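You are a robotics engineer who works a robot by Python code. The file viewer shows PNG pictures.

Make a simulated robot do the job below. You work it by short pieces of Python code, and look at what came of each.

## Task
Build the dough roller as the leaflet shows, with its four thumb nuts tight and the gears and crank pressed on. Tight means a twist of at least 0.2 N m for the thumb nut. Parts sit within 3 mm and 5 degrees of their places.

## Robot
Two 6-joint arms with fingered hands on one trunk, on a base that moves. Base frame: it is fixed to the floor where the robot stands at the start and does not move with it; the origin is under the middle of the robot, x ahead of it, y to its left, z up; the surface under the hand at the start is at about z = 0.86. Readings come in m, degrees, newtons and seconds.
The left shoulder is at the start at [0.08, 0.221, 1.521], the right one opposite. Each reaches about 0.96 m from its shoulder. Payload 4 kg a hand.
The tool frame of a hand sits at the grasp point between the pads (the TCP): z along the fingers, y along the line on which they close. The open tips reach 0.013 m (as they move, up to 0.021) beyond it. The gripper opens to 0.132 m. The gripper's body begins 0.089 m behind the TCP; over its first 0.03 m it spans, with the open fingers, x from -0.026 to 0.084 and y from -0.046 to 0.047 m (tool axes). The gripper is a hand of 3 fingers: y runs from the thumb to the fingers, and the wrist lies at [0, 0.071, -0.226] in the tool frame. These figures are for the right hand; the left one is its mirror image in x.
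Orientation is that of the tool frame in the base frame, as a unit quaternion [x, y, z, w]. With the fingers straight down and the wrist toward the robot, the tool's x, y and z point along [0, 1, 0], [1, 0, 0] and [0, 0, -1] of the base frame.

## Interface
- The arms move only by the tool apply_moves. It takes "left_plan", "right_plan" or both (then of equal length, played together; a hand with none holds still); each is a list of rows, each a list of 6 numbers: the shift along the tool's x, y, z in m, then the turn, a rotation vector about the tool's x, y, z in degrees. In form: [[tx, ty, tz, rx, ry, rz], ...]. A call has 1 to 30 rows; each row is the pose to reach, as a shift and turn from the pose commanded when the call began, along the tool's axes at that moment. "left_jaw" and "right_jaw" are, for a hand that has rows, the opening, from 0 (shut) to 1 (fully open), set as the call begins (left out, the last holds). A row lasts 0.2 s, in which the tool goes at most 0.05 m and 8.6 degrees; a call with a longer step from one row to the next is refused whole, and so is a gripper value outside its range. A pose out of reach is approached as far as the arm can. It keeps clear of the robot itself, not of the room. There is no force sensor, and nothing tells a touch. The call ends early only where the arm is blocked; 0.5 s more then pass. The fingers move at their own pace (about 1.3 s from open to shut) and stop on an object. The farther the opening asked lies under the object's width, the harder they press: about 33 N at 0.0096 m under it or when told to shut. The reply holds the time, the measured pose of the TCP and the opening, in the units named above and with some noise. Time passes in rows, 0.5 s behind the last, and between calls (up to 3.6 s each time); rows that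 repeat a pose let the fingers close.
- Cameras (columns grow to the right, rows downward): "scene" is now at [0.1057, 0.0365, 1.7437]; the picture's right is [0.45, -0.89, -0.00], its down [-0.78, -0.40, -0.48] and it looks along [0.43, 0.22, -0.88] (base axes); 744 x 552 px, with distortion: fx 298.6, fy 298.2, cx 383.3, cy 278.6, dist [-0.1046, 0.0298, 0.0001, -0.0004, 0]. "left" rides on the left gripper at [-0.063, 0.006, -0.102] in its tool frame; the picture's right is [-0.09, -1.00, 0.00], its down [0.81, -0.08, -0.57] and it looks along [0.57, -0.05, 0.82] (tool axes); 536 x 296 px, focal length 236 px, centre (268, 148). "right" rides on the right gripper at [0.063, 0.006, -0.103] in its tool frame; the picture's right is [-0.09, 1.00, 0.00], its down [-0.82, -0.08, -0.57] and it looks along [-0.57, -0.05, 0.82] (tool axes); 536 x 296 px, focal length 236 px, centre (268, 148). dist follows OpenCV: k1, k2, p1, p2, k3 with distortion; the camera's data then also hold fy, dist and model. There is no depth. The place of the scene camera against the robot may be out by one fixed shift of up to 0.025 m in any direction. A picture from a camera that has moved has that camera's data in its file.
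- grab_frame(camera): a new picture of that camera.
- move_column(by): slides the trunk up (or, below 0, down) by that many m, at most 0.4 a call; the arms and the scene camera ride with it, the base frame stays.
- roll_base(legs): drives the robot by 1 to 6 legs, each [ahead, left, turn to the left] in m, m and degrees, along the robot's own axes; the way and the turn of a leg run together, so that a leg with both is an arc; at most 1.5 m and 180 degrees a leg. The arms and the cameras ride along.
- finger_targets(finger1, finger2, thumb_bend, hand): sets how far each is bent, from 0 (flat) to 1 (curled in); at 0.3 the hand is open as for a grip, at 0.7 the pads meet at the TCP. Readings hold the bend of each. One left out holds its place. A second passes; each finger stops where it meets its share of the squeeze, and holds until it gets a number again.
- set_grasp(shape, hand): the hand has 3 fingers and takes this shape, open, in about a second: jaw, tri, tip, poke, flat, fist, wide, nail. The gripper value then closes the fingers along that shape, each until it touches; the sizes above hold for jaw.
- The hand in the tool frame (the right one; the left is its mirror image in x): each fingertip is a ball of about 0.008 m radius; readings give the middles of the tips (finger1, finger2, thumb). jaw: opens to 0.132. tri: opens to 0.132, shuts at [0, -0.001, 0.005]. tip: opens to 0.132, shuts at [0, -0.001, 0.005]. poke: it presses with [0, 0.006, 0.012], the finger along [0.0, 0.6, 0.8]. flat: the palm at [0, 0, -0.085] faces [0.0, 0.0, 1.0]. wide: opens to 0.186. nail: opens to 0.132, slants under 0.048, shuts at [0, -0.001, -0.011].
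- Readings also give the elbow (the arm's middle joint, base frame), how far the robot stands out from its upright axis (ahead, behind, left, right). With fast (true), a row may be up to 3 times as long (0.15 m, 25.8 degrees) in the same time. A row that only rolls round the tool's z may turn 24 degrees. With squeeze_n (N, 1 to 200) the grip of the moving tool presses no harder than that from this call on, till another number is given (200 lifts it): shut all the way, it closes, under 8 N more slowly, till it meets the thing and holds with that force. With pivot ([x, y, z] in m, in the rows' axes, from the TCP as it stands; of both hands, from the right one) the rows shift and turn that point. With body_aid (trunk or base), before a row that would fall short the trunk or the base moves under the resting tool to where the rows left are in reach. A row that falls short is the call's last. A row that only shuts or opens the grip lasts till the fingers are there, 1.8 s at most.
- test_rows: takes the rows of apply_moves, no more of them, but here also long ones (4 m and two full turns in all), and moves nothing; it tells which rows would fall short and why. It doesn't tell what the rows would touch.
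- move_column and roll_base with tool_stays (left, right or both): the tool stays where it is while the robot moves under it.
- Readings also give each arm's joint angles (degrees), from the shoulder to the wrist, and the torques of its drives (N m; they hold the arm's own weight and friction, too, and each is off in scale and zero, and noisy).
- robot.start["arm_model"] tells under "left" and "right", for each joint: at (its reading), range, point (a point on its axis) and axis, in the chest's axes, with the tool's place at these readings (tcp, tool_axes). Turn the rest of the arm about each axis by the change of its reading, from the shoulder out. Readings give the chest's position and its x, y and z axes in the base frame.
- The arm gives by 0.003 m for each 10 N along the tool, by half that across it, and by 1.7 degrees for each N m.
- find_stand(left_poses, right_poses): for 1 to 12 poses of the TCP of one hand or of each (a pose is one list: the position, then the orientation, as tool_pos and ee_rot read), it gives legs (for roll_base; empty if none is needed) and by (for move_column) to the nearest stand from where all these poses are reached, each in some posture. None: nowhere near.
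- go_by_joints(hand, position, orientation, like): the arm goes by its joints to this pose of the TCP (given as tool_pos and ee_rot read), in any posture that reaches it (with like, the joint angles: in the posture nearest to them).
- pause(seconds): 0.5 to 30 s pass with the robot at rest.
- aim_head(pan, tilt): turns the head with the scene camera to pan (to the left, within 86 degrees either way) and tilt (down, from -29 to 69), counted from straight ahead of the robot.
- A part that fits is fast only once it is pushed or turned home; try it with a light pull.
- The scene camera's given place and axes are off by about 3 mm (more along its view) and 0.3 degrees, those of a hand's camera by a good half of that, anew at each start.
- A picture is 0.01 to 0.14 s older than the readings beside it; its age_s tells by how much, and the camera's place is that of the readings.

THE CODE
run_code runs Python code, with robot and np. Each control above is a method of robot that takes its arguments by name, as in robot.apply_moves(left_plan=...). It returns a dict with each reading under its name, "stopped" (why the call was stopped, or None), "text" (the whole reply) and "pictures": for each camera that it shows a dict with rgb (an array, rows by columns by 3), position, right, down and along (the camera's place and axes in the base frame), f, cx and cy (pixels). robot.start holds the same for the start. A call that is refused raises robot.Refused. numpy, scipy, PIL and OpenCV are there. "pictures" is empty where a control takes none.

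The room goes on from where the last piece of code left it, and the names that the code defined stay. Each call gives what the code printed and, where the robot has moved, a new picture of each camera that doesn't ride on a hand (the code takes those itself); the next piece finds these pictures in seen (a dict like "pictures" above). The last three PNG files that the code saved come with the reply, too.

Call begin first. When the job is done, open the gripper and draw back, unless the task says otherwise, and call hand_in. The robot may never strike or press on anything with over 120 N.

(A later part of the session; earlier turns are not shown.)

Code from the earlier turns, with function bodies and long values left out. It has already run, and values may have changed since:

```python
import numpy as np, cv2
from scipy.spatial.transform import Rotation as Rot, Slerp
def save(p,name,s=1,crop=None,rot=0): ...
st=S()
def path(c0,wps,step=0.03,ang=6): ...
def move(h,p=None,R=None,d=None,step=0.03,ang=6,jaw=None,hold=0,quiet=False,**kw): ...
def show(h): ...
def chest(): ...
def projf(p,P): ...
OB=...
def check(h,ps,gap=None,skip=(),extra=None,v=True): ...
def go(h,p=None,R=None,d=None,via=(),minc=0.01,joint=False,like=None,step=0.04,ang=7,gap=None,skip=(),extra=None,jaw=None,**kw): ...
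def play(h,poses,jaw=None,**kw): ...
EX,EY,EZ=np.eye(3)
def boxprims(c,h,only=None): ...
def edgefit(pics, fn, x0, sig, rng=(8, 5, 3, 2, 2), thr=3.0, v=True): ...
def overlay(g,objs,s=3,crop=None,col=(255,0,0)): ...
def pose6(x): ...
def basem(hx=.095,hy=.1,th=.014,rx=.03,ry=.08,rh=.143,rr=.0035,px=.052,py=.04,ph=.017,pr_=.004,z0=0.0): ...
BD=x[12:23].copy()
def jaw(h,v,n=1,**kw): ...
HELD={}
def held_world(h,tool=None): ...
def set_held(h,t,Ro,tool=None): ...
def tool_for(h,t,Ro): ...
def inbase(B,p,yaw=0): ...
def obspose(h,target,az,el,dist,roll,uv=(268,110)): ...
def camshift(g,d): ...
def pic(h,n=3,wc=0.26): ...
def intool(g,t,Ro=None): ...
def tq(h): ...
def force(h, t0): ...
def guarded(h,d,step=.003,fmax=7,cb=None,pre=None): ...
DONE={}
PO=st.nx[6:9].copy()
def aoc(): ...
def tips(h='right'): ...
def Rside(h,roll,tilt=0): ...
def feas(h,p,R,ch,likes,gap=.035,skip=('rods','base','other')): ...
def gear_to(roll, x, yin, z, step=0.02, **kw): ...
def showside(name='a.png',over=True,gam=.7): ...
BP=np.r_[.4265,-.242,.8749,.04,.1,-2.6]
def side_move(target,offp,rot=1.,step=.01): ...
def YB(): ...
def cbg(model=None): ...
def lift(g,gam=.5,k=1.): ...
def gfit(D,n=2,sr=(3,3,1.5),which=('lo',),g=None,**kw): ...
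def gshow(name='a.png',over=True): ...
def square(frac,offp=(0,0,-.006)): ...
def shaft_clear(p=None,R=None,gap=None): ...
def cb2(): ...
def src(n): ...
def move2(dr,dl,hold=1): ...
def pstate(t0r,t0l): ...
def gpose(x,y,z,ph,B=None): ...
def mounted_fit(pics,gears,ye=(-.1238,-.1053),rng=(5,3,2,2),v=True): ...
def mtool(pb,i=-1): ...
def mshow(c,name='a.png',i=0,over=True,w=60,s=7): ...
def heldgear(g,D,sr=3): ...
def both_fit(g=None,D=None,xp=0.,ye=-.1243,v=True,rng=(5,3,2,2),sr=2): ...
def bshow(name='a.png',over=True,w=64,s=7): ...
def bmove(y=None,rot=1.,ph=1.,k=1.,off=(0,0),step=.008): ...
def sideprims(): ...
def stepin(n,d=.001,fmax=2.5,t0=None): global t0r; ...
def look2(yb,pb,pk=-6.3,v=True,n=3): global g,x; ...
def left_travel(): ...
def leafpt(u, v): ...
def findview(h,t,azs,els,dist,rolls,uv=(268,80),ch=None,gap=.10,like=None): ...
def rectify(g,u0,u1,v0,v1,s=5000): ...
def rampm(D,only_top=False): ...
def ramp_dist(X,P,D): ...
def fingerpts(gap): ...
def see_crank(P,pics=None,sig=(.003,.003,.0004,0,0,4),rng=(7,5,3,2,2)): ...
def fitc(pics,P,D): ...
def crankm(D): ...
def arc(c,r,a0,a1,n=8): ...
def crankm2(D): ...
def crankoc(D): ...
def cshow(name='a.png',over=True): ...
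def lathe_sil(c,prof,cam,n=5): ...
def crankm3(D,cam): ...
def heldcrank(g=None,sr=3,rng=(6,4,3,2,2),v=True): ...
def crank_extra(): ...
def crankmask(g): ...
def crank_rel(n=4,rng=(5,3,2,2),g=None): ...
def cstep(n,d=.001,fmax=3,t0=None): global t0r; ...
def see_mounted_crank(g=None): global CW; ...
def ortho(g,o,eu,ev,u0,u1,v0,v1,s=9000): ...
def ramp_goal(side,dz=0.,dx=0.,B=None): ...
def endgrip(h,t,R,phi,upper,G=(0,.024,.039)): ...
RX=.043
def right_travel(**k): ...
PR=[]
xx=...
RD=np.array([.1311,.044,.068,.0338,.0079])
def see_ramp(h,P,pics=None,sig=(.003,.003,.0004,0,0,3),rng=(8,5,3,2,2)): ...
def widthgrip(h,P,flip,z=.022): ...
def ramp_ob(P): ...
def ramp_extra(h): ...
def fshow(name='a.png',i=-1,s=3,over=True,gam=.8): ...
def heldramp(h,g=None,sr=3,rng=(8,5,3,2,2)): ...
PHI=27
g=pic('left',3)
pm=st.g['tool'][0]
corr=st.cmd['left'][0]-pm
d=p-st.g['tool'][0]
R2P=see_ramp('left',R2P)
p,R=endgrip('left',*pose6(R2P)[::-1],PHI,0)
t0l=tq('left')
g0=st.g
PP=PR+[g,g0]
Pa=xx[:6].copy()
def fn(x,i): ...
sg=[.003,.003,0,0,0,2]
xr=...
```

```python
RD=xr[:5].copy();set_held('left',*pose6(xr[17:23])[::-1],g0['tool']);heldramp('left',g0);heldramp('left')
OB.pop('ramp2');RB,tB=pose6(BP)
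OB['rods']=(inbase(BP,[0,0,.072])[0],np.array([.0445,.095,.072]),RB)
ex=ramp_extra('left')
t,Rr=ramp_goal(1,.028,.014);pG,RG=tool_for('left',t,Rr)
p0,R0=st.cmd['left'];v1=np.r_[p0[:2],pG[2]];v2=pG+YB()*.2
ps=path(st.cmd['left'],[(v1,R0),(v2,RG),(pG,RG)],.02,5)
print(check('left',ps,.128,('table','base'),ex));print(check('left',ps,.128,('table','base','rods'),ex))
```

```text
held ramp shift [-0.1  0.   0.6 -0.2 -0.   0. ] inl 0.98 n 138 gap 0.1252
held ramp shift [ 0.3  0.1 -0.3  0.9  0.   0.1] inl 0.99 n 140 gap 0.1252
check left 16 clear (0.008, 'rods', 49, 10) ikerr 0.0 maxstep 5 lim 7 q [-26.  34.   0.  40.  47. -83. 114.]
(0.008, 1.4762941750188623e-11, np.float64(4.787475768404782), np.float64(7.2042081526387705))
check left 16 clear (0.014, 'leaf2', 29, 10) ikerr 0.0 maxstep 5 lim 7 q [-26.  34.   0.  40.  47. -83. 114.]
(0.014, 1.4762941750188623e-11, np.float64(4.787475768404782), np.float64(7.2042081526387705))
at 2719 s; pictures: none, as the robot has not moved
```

```python
play('left',ps[:8]);heldramp('left');
play('left',ps[8:]+[ps[-1]]);show('left');heldramp('left');save(lift(st.g,.7),'a.png',3)
print(src('asmprims'),src('aoc'),src('occluded'))
```

```text
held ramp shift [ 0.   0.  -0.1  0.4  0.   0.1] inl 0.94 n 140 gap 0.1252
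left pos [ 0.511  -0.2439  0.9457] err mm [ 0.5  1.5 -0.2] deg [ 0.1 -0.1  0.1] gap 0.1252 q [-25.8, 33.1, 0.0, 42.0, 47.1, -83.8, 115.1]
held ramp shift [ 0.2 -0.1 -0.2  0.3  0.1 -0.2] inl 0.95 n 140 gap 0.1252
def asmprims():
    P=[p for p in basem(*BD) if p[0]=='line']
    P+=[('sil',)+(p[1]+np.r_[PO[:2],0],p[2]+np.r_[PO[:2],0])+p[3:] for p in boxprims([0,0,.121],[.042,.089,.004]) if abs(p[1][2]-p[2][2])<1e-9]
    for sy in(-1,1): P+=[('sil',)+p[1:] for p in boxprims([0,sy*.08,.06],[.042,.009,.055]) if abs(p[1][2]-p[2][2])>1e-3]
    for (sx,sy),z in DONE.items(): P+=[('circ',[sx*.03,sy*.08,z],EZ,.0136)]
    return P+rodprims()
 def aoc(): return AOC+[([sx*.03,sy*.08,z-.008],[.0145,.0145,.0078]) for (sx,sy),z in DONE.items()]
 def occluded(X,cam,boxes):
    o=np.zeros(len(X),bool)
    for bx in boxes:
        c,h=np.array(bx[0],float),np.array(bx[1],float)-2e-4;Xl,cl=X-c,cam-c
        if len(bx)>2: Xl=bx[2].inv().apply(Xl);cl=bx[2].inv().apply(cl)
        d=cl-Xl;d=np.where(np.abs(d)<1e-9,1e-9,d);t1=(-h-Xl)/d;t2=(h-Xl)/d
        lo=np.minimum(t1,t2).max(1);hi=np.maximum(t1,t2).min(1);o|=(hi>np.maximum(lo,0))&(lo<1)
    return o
at 2724 s; pictures: scene, a.png
```

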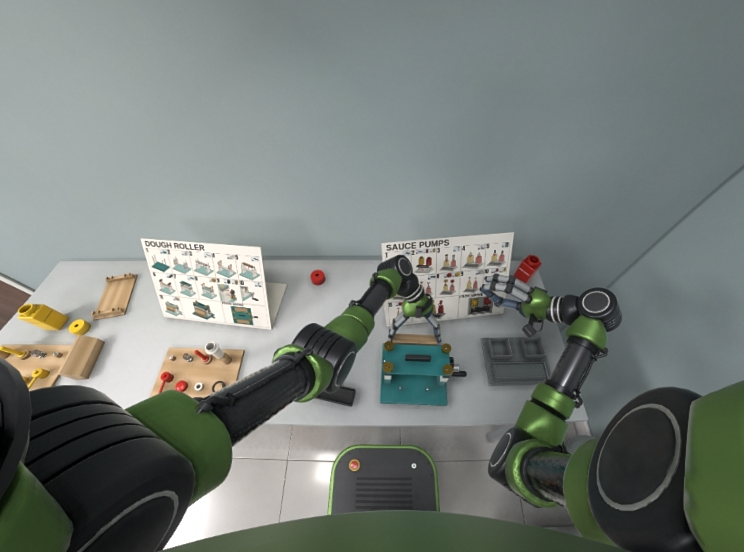

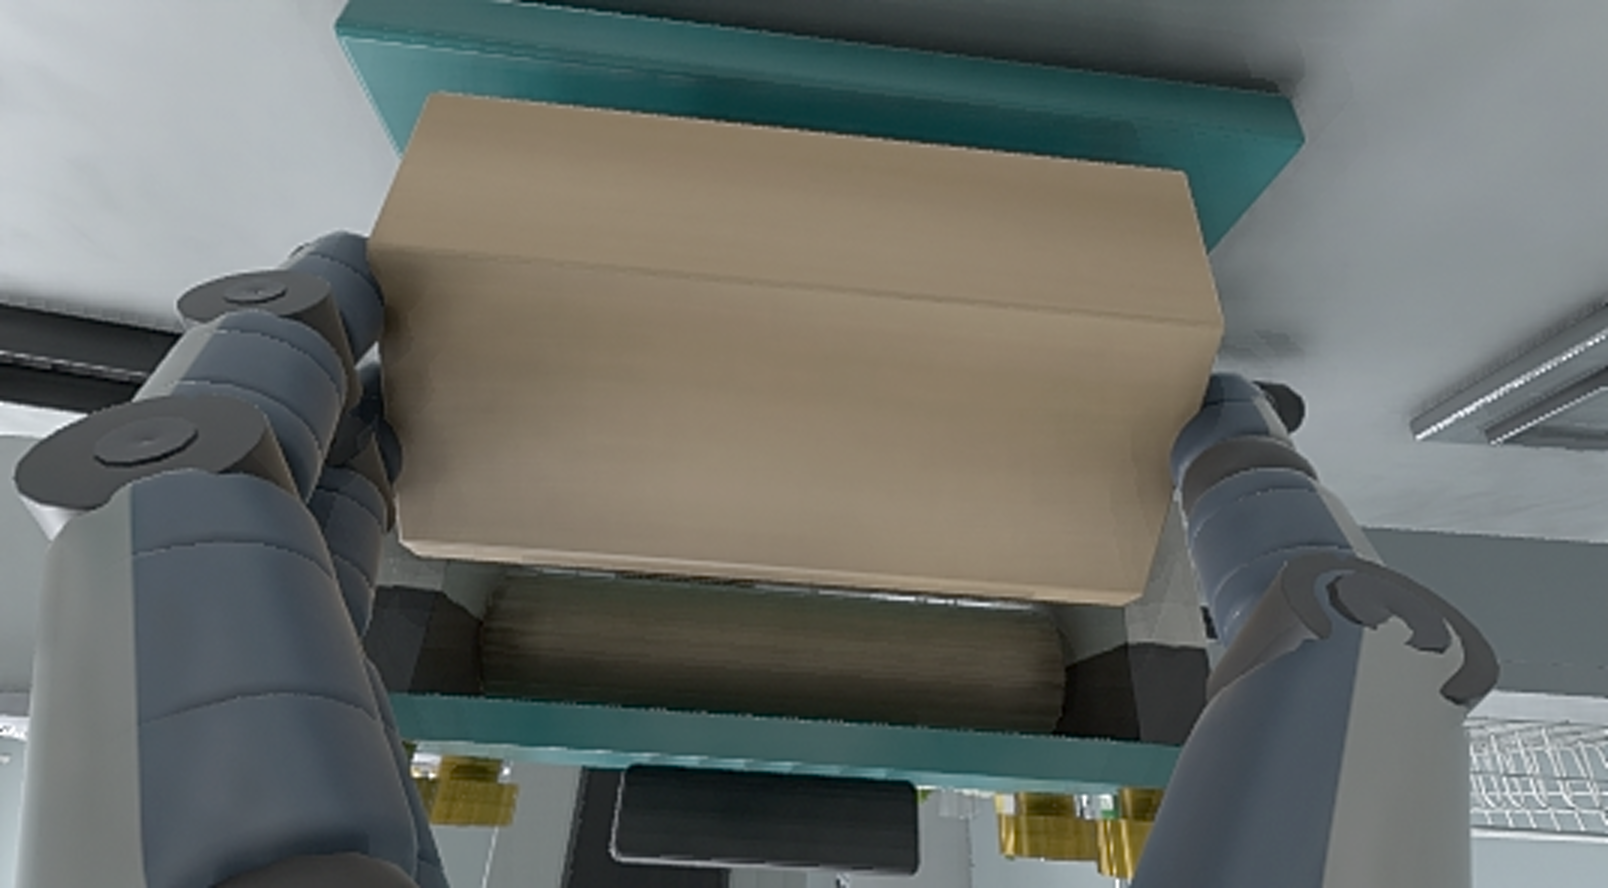

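```python
open('h53.py','w').write('''
PIN=np.array([.052,.040,.005,.017])
def pinprims(Pn,sides=(-1,1)):
    P=[]
    for sx in sides:
        for sy in(-1,1):
            c=np.array([sx*Pn[0],sy*Pn[1],0]);P+=[('cyl',c+[0,0,.001],c+[0,0,Pn[3]-.003],Pn[2])]*2
    return P
def frameprims():
    P=[p for p in basem(*BD) if p[0]=='line']
    P+=[(p[0],p[1]+np.r_[PO[:2],0],p[2]+np.r_[PO[:2],0])+p[3:] for p in boxprims([0,0,.121],[.042,.089,.004]) if abs(p[1][2]-p[2][2])<1e-9]
    for sy in(-1,1): P+=[p for p in boxprims([0,sy*.08,.06],[.042,.009,.055]) if abs(p[1][2]-p[2][2])>1e-3]
    for (sx,sy),z in DONE.items(): P+=[('circ',[sx*.03,sy*.08,z],EZ,.0136)]
    return P
def rampmask(g,t,R,d=7):
    L,W,H,h,f=RD;V=np.array([[s*L/2,y,z] for s in(-1,1) for y,z in((0,0),(W,0),(W,h),(f,H),(0,H))]);m=np.zeros(g['rgb'].shape[:2],np.uint8)
    cv2.fillConvexPoly(m,cv2.convexHull(projf(g,t+R.apply(V)).astype(np.int32)),1);return cv2.dilate(m,np.ones((d,d),np.uint8))
def ramp_rel(h,side,obs=None,n=3,rng=(6,4,3,2,2),g=None,others=()):
    g=g or pic(h,n);st.g=g;t0,R0=held_world(h,g['tool']);pr=rampm(RD);c=np.array([0,.022,.03]);fp=frameprims();oc0=aoc();gl=lift(g,.7)
    def f1(x,i):
        R=R0*Rot.from_rotvec(np.radians(x[3:]));return gl,[(pr,R,t0+R0.apply(c)+x[:3]-R.apply(c),[])]
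    x=edgefit([gl],f1,np.zeros(6),[.002]*3+[2]*3,rng=rng,v=False);o=f1(x,0)[1][0];t,R=o[2],o[1];HELD[h]=intool(g,t,R);i1=np.mean(np.abs(st.fit['r'])<.7)
    gm=dict(gl);gm['mask']=rampmask(g,t,R)
    for ot,oR in others: gm['mask']=gm['mask']|rampmask(g,ot,oR)
    def f2(x,i): return gm,[(fp,*pose6(x),oc0)]
    B=edgefit([gm],f2,BP,[.003,.003,.001,.2,.2,1],rng=rng,v=False);RB,tB=pose6(B)
    tg,Rg=ramp_goal(side,B=B);hole=np.array([0,PIN[0]-RX,0]);e=RB.inv().apply(t+R.apply(hole)-tg-Rg.apply(hole));w=np.degrees(RB.inv().apply((R*Rg.inv()).as_rotvec()))
    st.rr=dict(h=h,B=B,e=e,w=w,t=t,R=R,hole=hole,objs=[(pr,R,t,[]),(fp,RB,tB,oc0)],g=gl)
    print('ramp-goal',(e*1e3).round(2),'rot',w.round(2),'| dB',((B-BP)*[1e3,1e3,1e3,1,1,1]).round(1),'sd',(st.fit['sd'][:3]*1e3).round(2),'inl %.2f %.2f'%(i1,np.mean(np.abs(st.fit['r'])<.7)),'slip',(x*[1e3,1e3,1e3,1,1,1]).round(1))
    return e,w
def rshow(name='a.png'): save(overlay(st.rr['g'],st.rr['objs'],3),name)
def rmove(tgt,k=1.,rot=1.,step=.008):
    f=st.rr;h=f['h'];RB=pose6(f['B'])[0];p0,R0=st.cmd[h];t,R=held_world(h);c=t+R.apply(f['hole']);Q=Rot.from_rotvec(-RB.apply(np.radians(f['w']))*rot)
    d=np.array(tgt)-f['e'];d[:2]*=k;move(h,c+RB.apply(d)+Q.apply(p0-c),Q*R0,step=step,hold=1,quiet=True)
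''');exec(open('h53.py').read())
ramp_rel('left',1,g=st.g);rshow()
t=inbase(BP,[.06,-.05,.015])[0]
o=findview('right',t,(55,65,75),(10,20,30),.20,(-110,-90,-70),uv=(268,50),gap=.015,like=[20,5,0,70,50,-85,-120])
```

```text
ramp-goal [18.29  4.61 27.48] rot [ 0.35 -0.76 -0.2 ] | dB [-3.  -3.9  0.1 -0.1 -0.1  0.2] sd [0.19 0.22 0.17] inl 0.96 0.79 slip [ 0.  0. -0.  0. -0.  0.]
(0.044, 75, 30, -110, (26, [12, 20, 0, 60, 12, -88, -132], (0.044, 'rods', 0)))
(0.041, 75, 20, -110, (30, [17, 22, 0, 51, 21, -84, -140], (0.041, 'table', 22)))
(0.036, 65, 20, -110, (30, [20, 15, 0, 62, 22, -85, -132], (0.036, 'rods', 0)))
(0.036, 65, 30, -110, (25, [15, 15, 0, 68, 13, -89, -124], (0.036, 'rods', 0)))
(0.028, 55, 20, -110, (30, [23, 9, 0, 71, 23, -84, -125], (0.028, 'rods', 0)))
(0.027, 55, 30, -110, (25, [18, 9, 0, 75, 14, -89, -117], (0.027, 'rods', 0)))
(0.024, 75, 10, -110, (21, [21, 28, 0, 35, 31, -78, -151], (0.024, 'table', 22)))
(0.02, 65, 30, -90, (25, [19, 26, 0, 42, 17, -90, -119], (0.02, 'pockets', 28)))
at 2724 s; pictures: a.png
```

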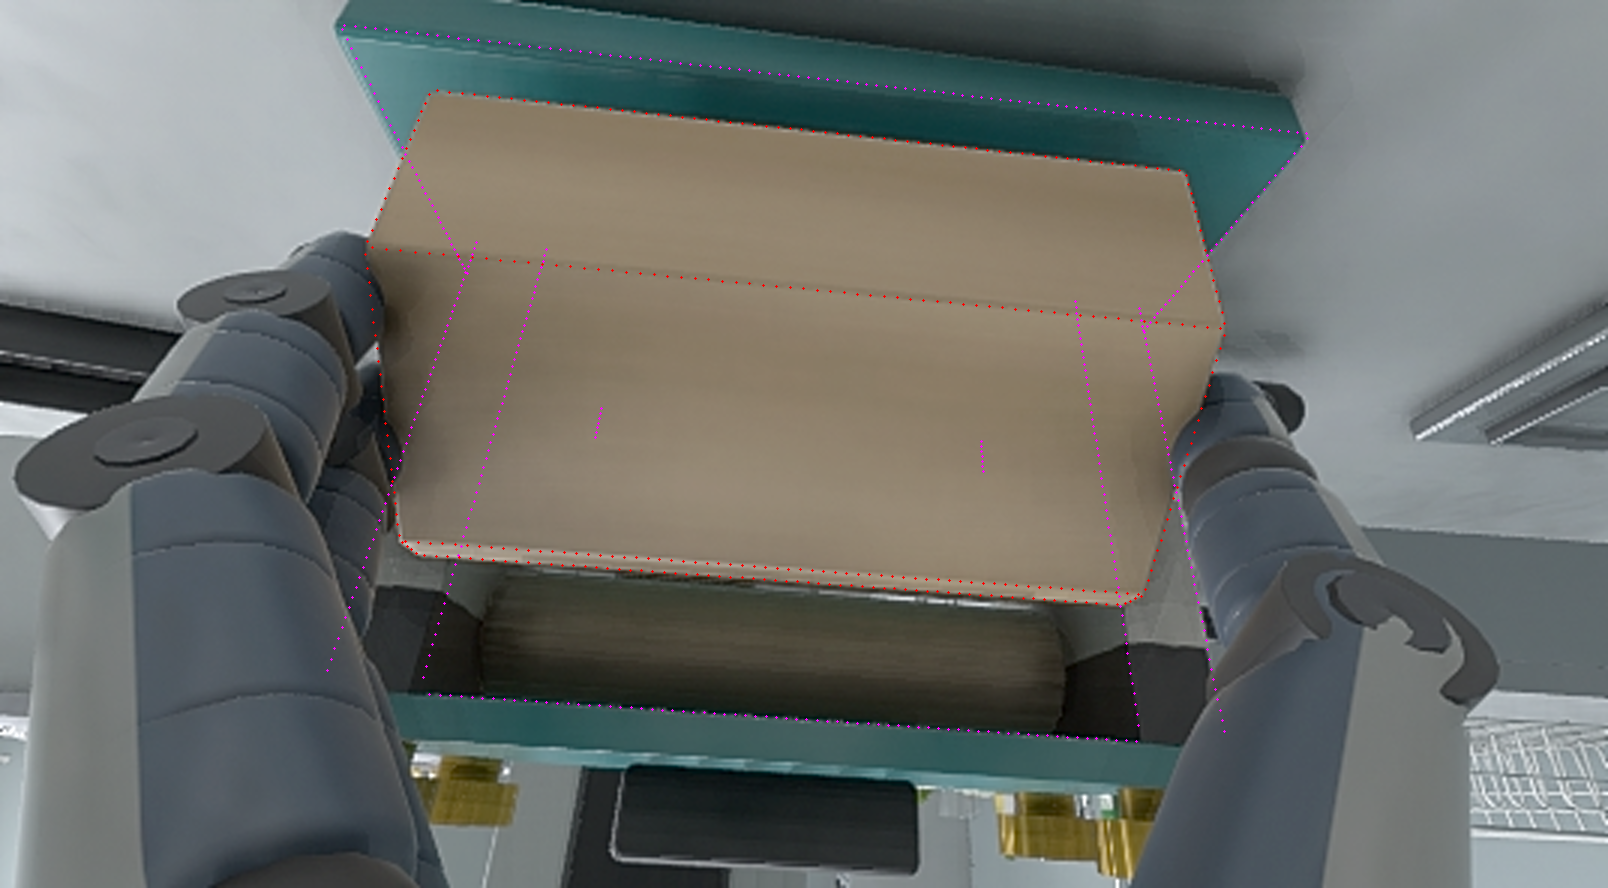

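```python
p,R=obspose('right',t,70,15,.20,-110,uv=(268,50))
print(p,feas('right',p,R,chest(),[st.r['right_joint angles']],gap=.015,skip=()))
go('right',p,R,via=[(p+[0,-.03,.09],R)],gap=.015,minc=.02);move('right',hold=1,quiet=True)
gO=pic('right',5);save(lift(gO,.7),'a.png',3)
```

```text
[ 0.5271 -0.3684  0.9292] (31, [20, 20, 0, 51, 27, -82, -141], (0.031, 'pockets', 28))
check right 11 clear (0.03, 'other', 9, 10) ikerr 0.0 maxstep 8 lim 7 q [  20.   20.    0.   51.   27.  -82. -141.]
right pos [ 0.5266 -0.3673  0.9294] err mm [-0.5  1.2  0.2] deg [-0.1 -0.1 -0. ] gap 0.0136 q [20.7, 19.2, 0.0, 53.5, 26.7, -83.2, -140.7]
at 2728 s; pictures: scene, a.png
```

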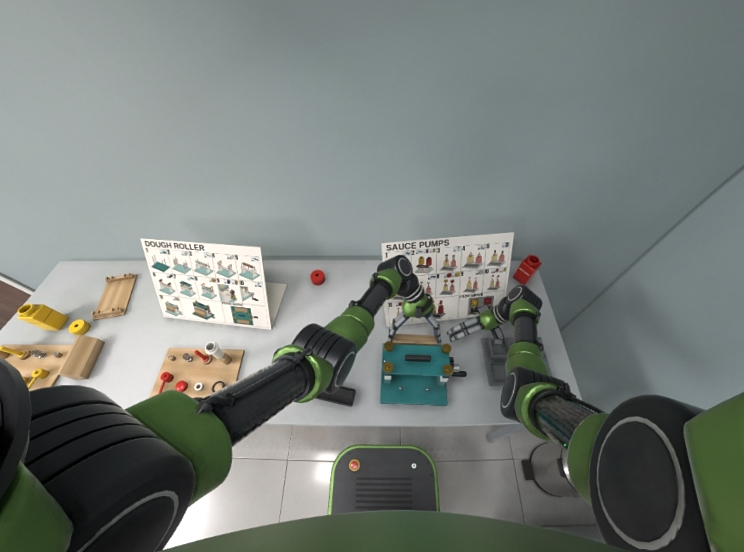

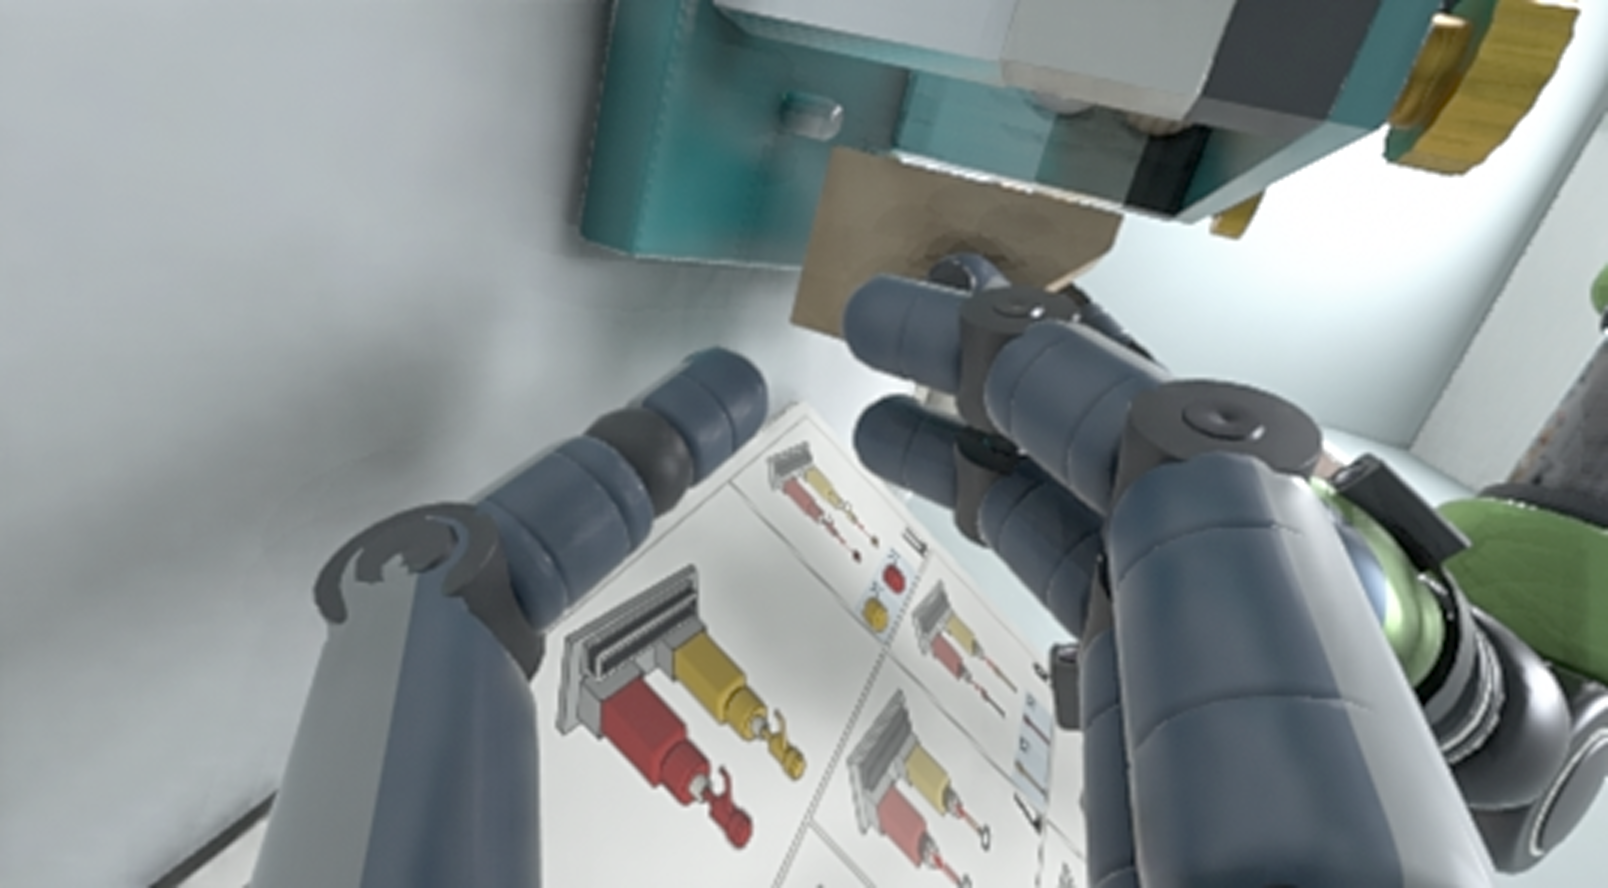

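```python
open('h54.py','w').write('''
def ramp_rel2(h,side,n=3,rng=(6,4,3,2,2),gs=None,others=(),pin=False):
    o='left' if h=='right' else 'right'
    gs=gs or [pic(h,n),pic(o,n)];st.gs=gs;GL=[lift(g,.7) for g in gs];t0,R0=held_world(h,gs[0]['tool']);pr=rampm(RD);c=np.array([0,.022,.03]);fp=frameprims()+[p for p in seamprims()];oc0=aoc()
    x0=np.r_[st.Bq,np.zeros(6),np.zeros(6),PIN,np.zeros(3)]
    def cams(x,i): return GL[0] if i==0 else camshift(GL[1],x[12:18])
    def rp(x):
        R=R0*Rot.from_rotvec(np.radians(x[9:12]));return t0+R0.apply(c)+x[6:9]-R.apply(c),R
    def fn(x,i):
        t,R=rp(x);RB,tB=pose6(x[:6]);Rl=RB.inv()*R;oc=oc0+rampboxes(RB.inv().apply(t-tB),Rl)
        for ot,oR in others: oc=oc+rampboxes(RB.inv().apply(ot-tB),RB.inv()*oR)
        ob=[(pr,R,t,[(Rl.inv().apply(np.array(b[0])-RB.inv().apply(t-tB)),b[1],Rl.inv()) for b in oc0]),(fp,RB,tB,oc)]
        if i==1: ob.append((pinprims(x[18:22],(side,)),RB,tB,oc))
        return cams(x,i),ob
    x0[12:18]=st.cq
    sg=np.r_[.003,.003,.001,.2,.2,1,[.002]*3,[2]*3,[.002]*3,[.25]*3,([.003,.0005,.001,0] if pin else [0]*4),0,0,0]
    x=edgefit(GL,fn,x0,sg,rng=rng,v=False);t,R=rp(x);HELD[h]=intool(gs[0],t,R);B=x[:6];RB,tB=pose6(B);st.Bq=B.copy();st.cq=x[12:18]*.9
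    tg,Rg=ramp_goal(side,B=B);hole=np.array([0,PIN[0]-RX,0]);e=RB.inv().apply(t+R.apply(hole)-tg-Rg.apply(hole));w=np.degrees(RB.inv().apply((R*Rg.inv()).as_rotvec()))
    st.rr=dict(h=h,B=B,e=e,w=w,t=t,R=R,hole=hole,x=x)
    print('ramp-goal',(e*1e3).round(2),'rot',w.round(2),'| dB',((B-BP)*[1e3,1e3,1e3,1,1,1]).round(1),'cam',(x[12:18]*[1e3,1e3,1e3,1,1,1]).round(1),'inl %.2f'%np.mean(np.abs(st.fit['r'])<.7),'slip',(x[6:12]*[1e3,1e3,1e3,1,1,1]).round(1),(x[18:22]*1e3).round(1) if pin else '')
    return e,w
def rampboxes(t,R):
    L,W,H,h,f=RD;out=[]
    for y1,z1 in((W,h),(f+.75*(W-f),h+.25*(H-h)),(f+.5*(W-f),h+.5*(H-h)),(f+.25*(W-f),h+.75*(H-h)),(f,H)):
        out.append((t+R.apply([0,y1/2,z1/2]),np.array([L/2,y1/2,z1/2])+.0012,R))
    return out
def seamprims():
    P=[]
    for s in(-1,1):
        n=s*EY
        for z in(.062,.097,.117): P+=[('line',[a*.022,s*.089,z],[a*.042,s*.089,z],n,n) for a in(-1,1)]
        for a in(-1,1):
            for z in(.097,): P.append(('line',[a*.042,s*.072,z],[a*.042,s*.088,z],np.array([a,0,0.]),np.array([a,0,0.])))
    return P
''');exec(open('h54.py').read())
st.Bq=BP.copy();st.cq=np.zeros(6)
ramp_rel2('left',1,gs=[st.g,gO],rng=(10,7,5,3,2,2),pin=True);fshow('a.png',0,gam=1);fshow('b.png',1,gam=1)
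```

```text
ramp-goal [ 9.47  4.56 28.01] rot [-1.68  0.83  1.71] | dB [ 6.2 -3.3  1.  -0.1 -0.  -0. ] cam [ 5.2  1.   2.9  0.1 -0.2 -0.5] inl 0.76 slip [ 1.3  1.9  1.1 -1.6 -2.   1.6] [52.2 40.   4.4 17. ]
at 2728 s; pictures: a.png, b.png
```

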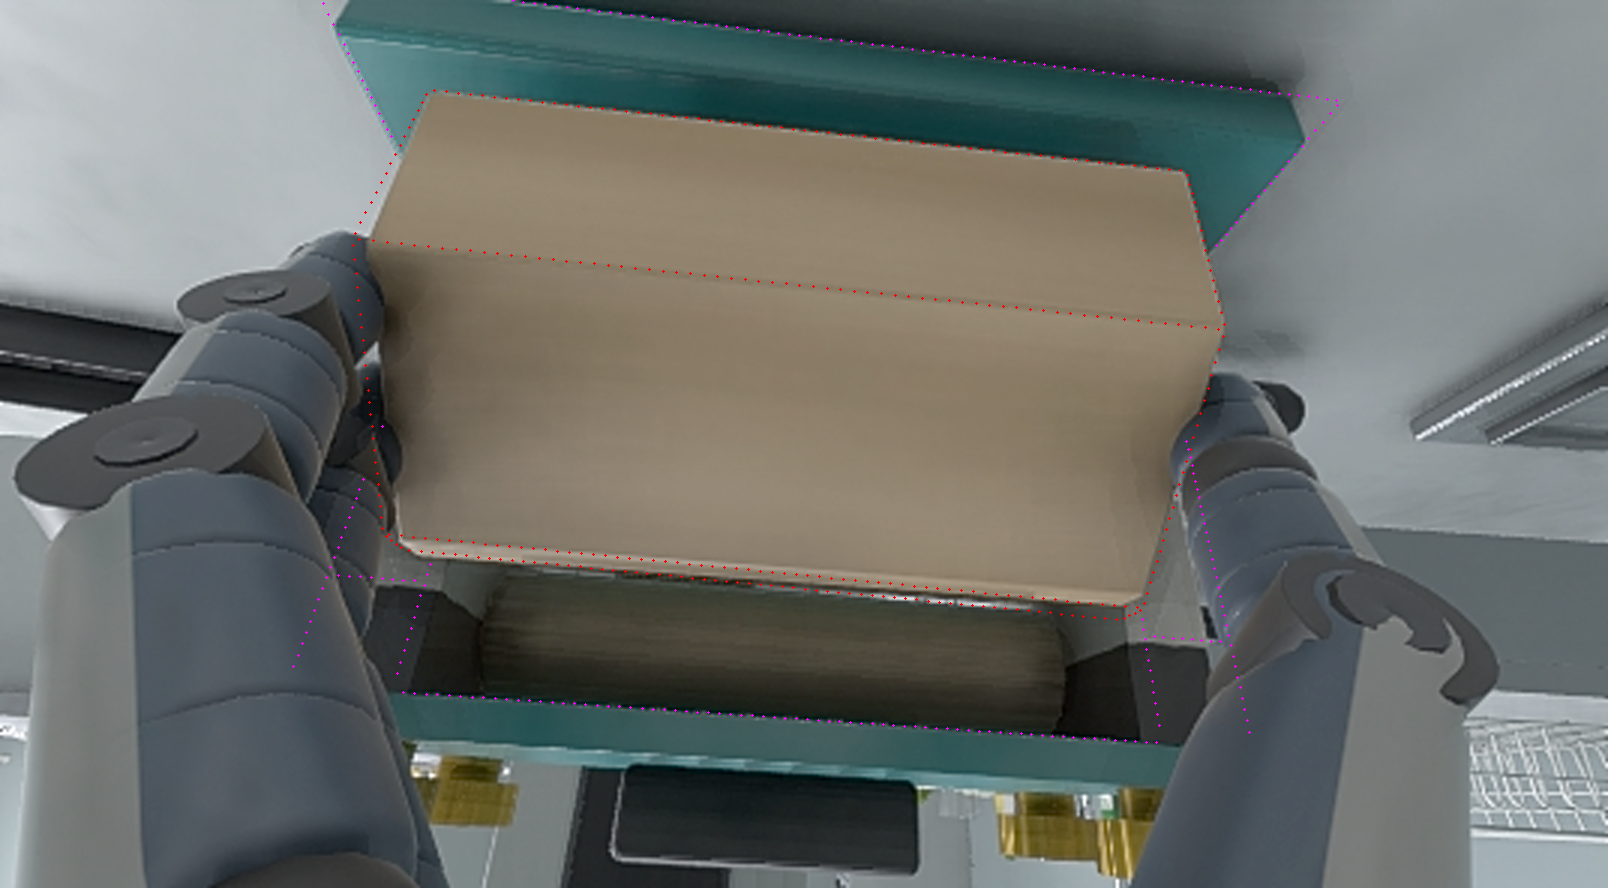

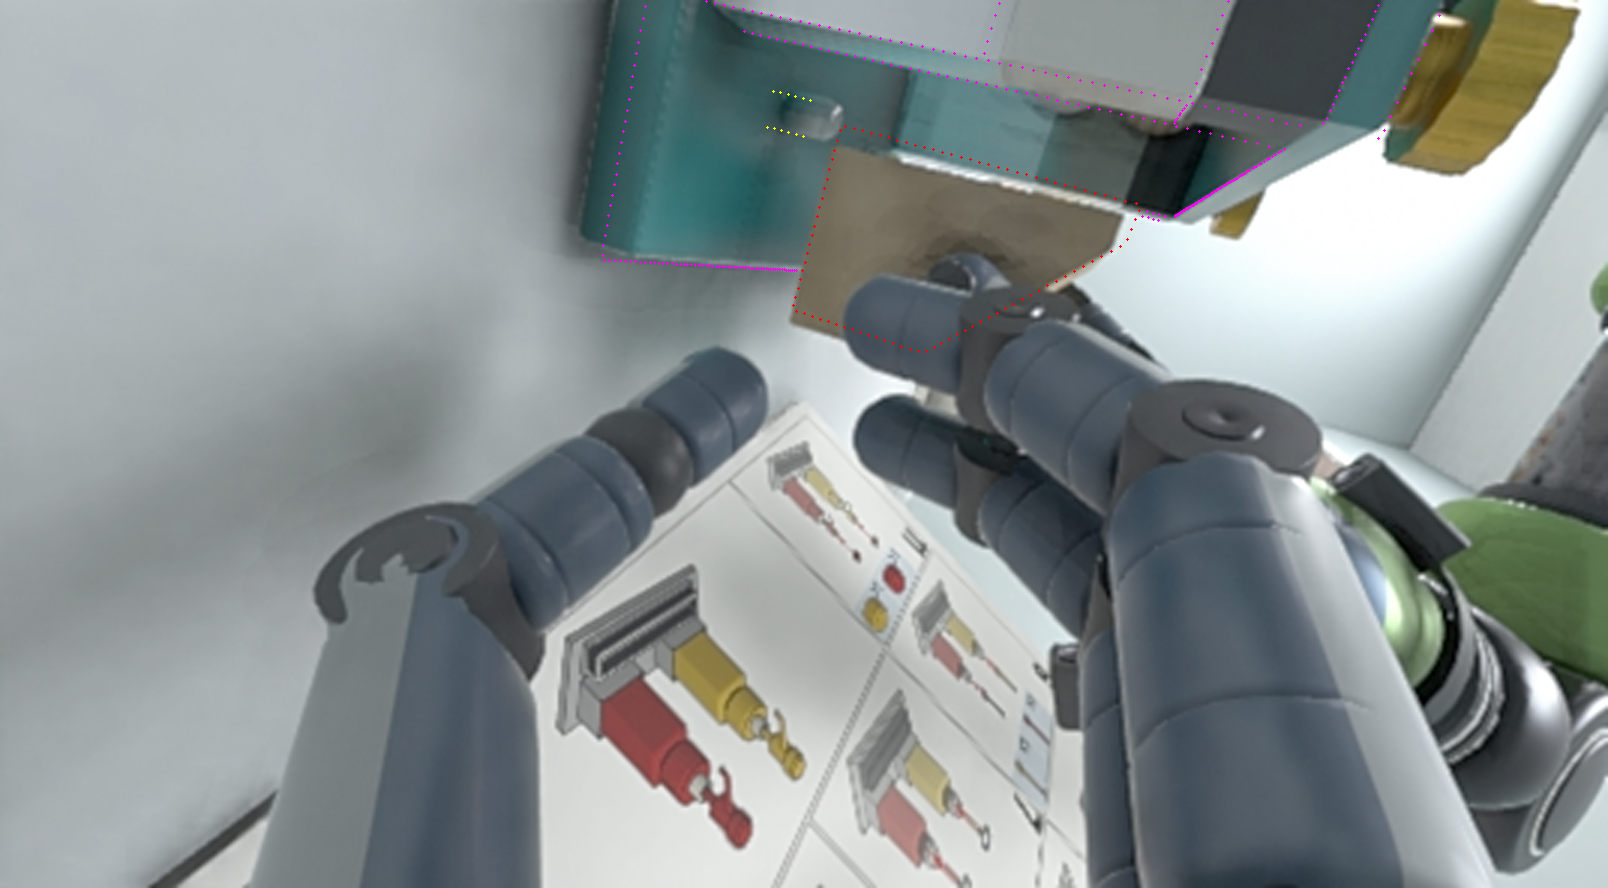

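```python
for n in ['heldramp','ramp_rel','ramp_rel2','rmove','fshow','ramp_goal','guarded','rampm','endgrip','set_held','held_world','tool_for']:
    try:
        src(n)
    except Exception as e:
        print(n,e)
```

```text
at 2728 s; pictures: none, as the robot has not moved
```

```python
for n in ['heldramp','ramp_rel','ramp_rel2','rmove','fshow','ramp_goal','guarded','rampm','endgrip','set_held','held_world','tool_for']:
    try:
        print(src(n))
    except Exception as e:
        print(n,e)
```

```text
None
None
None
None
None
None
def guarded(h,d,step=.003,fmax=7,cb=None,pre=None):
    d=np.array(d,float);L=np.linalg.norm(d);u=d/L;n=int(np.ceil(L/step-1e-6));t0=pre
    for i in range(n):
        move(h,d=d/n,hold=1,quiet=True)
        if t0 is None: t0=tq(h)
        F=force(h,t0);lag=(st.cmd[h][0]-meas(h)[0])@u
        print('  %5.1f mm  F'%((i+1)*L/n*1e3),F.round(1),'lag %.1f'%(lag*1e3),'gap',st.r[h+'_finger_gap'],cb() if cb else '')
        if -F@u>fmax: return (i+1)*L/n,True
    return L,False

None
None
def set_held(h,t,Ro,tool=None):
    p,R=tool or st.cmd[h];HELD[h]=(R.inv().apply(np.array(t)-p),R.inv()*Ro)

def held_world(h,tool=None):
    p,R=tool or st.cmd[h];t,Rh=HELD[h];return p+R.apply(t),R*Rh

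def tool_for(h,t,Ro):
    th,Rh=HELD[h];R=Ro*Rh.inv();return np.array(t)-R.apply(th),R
at 2728 s; pictures: none, as the robot has not moved
```

```python
import glob, re
fs=sorted(glob.glob('h*.py'),key=lambda s:int(re.findall(r'\d+',s)[0]) if re.findall(r'\d+',s) else 0)
print(src('edgefit'));print(src('pic'));print(src('lift'));print(src('overlay'));print(src('zoom'));print(src('camshift'));print(src('force'));print(src('tq'));print(src('move'))
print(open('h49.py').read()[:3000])
gL=pic('left',3);gR=pic('right',3)
save(overlay(lift(gL,.7),[],3),'a.png');save(overlay(lift(gR,.7),[],3),'b.png')
```

```text
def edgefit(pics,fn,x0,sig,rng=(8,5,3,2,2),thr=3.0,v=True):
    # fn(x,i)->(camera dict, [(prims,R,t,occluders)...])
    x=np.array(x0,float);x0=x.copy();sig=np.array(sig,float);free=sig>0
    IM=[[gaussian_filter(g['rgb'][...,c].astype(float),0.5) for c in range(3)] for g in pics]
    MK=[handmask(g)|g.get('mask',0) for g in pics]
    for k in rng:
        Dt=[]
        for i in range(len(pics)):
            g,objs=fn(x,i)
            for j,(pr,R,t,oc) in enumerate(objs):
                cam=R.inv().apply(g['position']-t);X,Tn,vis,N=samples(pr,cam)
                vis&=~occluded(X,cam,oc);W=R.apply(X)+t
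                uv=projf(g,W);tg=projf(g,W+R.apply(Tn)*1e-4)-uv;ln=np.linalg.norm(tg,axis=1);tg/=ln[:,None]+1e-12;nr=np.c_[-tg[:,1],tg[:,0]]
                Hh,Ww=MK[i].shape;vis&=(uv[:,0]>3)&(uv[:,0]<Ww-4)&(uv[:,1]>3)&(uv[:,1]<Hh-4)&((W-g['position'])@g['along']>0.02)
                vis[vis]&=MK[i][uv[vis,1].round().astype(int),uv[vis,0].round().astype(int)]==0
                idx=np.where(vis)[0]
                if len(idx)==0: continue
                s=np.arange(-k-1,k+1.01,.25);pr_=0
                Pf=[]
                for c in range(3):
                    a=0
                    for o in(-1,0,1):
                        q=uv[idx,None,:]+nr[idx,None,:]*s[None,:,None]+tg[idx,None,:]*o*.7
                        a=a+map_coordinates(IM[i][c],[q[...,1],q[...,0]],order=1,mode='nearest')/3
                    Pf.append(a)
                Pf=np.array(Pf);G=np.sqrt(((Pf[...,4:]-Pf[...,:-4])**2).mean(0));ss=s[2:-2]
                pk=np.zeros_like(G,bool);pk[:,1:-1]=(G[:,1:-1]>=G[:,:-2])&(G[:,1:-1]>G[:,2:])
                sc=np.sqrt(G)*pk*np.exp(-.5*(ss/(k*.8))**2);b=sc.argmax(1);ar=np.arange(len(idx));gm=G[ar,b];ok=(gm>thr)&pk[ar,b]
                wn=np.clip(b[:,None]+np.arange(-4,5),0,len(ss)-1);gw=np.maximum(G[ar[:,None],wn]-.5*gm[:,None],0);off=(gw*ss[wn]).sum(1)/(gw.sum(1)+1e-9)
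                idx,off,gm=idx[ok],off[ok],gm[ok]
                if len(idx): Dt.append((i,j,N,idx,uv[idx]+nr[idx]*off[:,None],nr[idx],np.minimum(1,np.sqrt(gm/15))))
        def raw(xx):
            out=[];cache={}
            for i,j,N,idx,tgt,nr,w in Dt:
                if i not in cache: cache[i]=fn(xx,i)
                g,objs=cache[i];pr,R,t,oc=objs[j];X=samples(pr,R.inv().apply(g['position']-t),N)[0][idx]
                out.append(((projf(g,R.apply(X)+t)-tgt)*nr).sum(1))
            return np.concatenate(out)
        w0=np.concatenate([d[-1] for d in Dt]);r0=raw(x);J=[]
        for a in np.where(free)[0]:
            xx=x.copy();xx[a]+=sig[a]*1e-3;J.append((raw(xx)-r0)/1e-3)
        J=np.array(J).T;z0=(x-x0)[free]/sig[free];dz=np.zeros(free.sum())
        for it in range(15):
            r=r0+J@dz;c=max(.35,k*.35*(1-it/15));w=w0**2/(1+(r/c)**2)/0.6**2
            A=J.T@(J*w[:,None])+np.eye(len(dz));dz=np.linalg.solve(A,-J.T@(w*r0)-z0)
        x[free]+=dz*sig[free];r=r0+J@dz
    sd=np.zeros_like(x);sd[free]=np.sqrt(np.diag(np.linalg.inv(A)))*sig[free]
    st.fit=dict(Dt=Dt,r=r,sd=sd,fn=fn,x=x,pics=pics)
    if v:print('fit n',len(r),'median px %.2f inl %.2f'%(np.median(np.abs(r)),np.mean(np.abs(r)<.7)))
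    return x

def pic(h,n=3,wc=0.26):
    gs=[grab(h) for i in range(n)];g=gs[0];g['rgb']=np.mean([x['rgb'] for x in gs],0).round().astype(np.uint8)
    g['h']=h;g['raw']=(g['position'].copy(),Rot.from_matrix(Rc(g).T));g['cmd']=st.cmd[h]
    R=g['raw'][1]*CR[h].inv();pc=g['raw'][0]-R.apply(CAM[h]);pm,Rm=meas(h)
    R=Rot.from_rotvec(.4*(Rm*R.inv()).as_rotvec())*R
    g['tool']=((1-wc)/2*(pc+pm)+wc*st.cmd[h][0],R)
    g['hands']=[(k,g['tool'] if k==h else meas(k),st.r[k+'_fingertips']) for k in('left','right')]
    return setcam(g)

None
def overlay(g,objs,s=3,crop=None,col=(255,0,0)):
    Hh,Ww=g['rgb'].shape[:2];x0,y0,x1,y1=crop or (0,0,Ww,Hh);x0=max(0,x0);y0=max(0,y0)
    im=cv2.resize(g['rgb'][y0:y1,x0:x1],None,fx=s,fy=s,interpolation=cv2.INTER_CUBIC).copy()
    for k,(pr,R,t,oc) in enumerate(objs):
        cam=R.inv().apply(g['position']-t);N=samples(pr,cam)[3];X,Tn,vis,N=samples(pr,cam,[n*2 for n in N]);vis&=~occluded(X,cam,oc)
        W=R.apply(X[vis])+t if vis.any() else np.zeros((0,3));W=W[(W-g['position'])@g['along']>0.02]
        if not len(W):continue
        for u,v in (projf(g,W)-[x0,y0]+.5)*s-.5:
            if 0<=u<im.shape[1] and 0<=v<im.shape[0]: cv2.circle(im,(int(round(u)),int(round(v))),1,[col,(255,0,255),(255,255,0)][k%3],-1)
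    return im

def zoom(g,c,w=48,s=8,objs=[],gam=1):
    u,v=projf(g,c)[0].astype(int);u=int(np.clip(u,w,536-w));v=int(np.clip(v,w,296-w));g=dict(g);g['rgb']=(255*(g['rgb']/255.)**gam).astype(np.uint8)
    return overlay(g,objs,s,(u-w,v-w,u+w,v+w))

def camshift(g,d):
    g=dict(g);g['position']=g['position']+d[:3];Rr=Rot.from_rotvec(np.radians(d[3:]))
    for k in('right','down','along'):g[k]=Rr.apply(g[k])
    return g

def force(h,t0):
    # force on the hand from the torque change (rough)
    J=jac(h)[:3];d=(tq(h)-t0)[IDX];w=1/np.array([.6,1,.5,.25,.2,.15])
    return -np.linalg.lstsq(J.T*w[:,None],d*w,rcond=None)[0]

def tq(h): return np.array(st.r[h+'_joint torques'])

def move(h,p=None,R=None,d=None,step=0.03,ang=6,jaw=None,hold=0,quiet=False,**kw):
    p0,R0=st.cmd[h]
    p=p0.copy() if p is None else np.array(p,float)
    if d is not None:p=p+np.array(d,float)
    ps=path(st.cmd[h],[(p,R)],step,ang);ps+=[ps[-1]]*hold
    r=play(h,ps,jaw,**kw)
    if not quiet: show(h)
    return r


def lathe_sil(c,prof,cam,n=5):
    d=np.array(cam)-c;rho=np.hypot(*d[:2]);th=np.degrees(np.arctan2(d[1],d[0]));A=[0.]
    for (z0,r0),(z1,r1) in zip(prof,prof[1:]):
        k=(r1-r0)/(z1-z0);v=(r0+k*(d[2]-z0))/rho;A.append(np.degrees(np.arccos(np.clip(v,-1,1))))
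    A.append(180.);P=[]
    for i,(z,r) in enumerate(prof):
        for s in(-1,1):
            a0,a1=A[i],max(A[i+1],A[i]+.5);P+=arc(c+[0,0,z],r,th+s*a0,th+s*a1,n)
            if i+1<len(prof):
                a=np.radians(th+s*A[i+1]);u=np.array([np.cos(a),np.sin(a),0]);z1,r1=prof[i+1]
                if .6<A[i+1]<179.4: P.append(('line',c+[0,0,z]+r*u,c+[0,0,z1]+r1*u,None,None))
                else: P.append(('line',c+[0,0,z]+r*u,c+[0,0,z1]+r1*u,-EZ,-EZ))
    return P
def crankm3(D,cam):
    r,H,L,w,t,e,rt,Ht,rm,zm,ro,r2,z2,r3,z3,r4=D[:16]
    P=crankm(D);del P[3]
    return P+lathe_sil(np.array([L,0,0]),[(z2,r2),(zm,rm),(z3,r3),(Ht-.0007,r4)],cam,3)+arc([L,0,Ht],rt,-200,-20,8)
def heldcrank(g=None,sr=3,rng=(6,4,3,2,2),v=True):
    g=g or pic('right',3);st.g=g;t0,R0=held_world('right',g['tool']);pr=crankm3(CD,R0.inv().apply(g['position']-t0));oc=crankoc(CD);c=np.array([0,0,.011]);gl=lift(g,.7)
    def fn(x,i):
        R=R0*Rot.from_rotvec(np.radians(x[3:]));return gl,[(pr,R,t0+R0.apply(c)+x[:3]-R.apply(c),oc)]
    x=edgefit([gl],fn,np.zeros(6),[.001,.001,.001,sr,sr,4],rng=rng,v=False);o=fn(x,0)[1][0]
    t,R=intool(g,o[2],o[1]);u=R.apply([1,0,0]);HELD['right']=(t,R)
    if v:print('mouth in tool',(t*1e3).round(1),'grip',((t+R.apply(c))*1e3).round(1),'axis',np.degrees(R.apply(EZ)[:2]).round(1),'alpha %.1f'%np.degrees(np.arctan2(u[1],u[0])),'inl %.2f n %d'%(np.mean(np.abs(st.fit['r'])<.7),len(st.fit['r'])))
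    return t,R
at 2728 s; pictures: a.png, b.png
```

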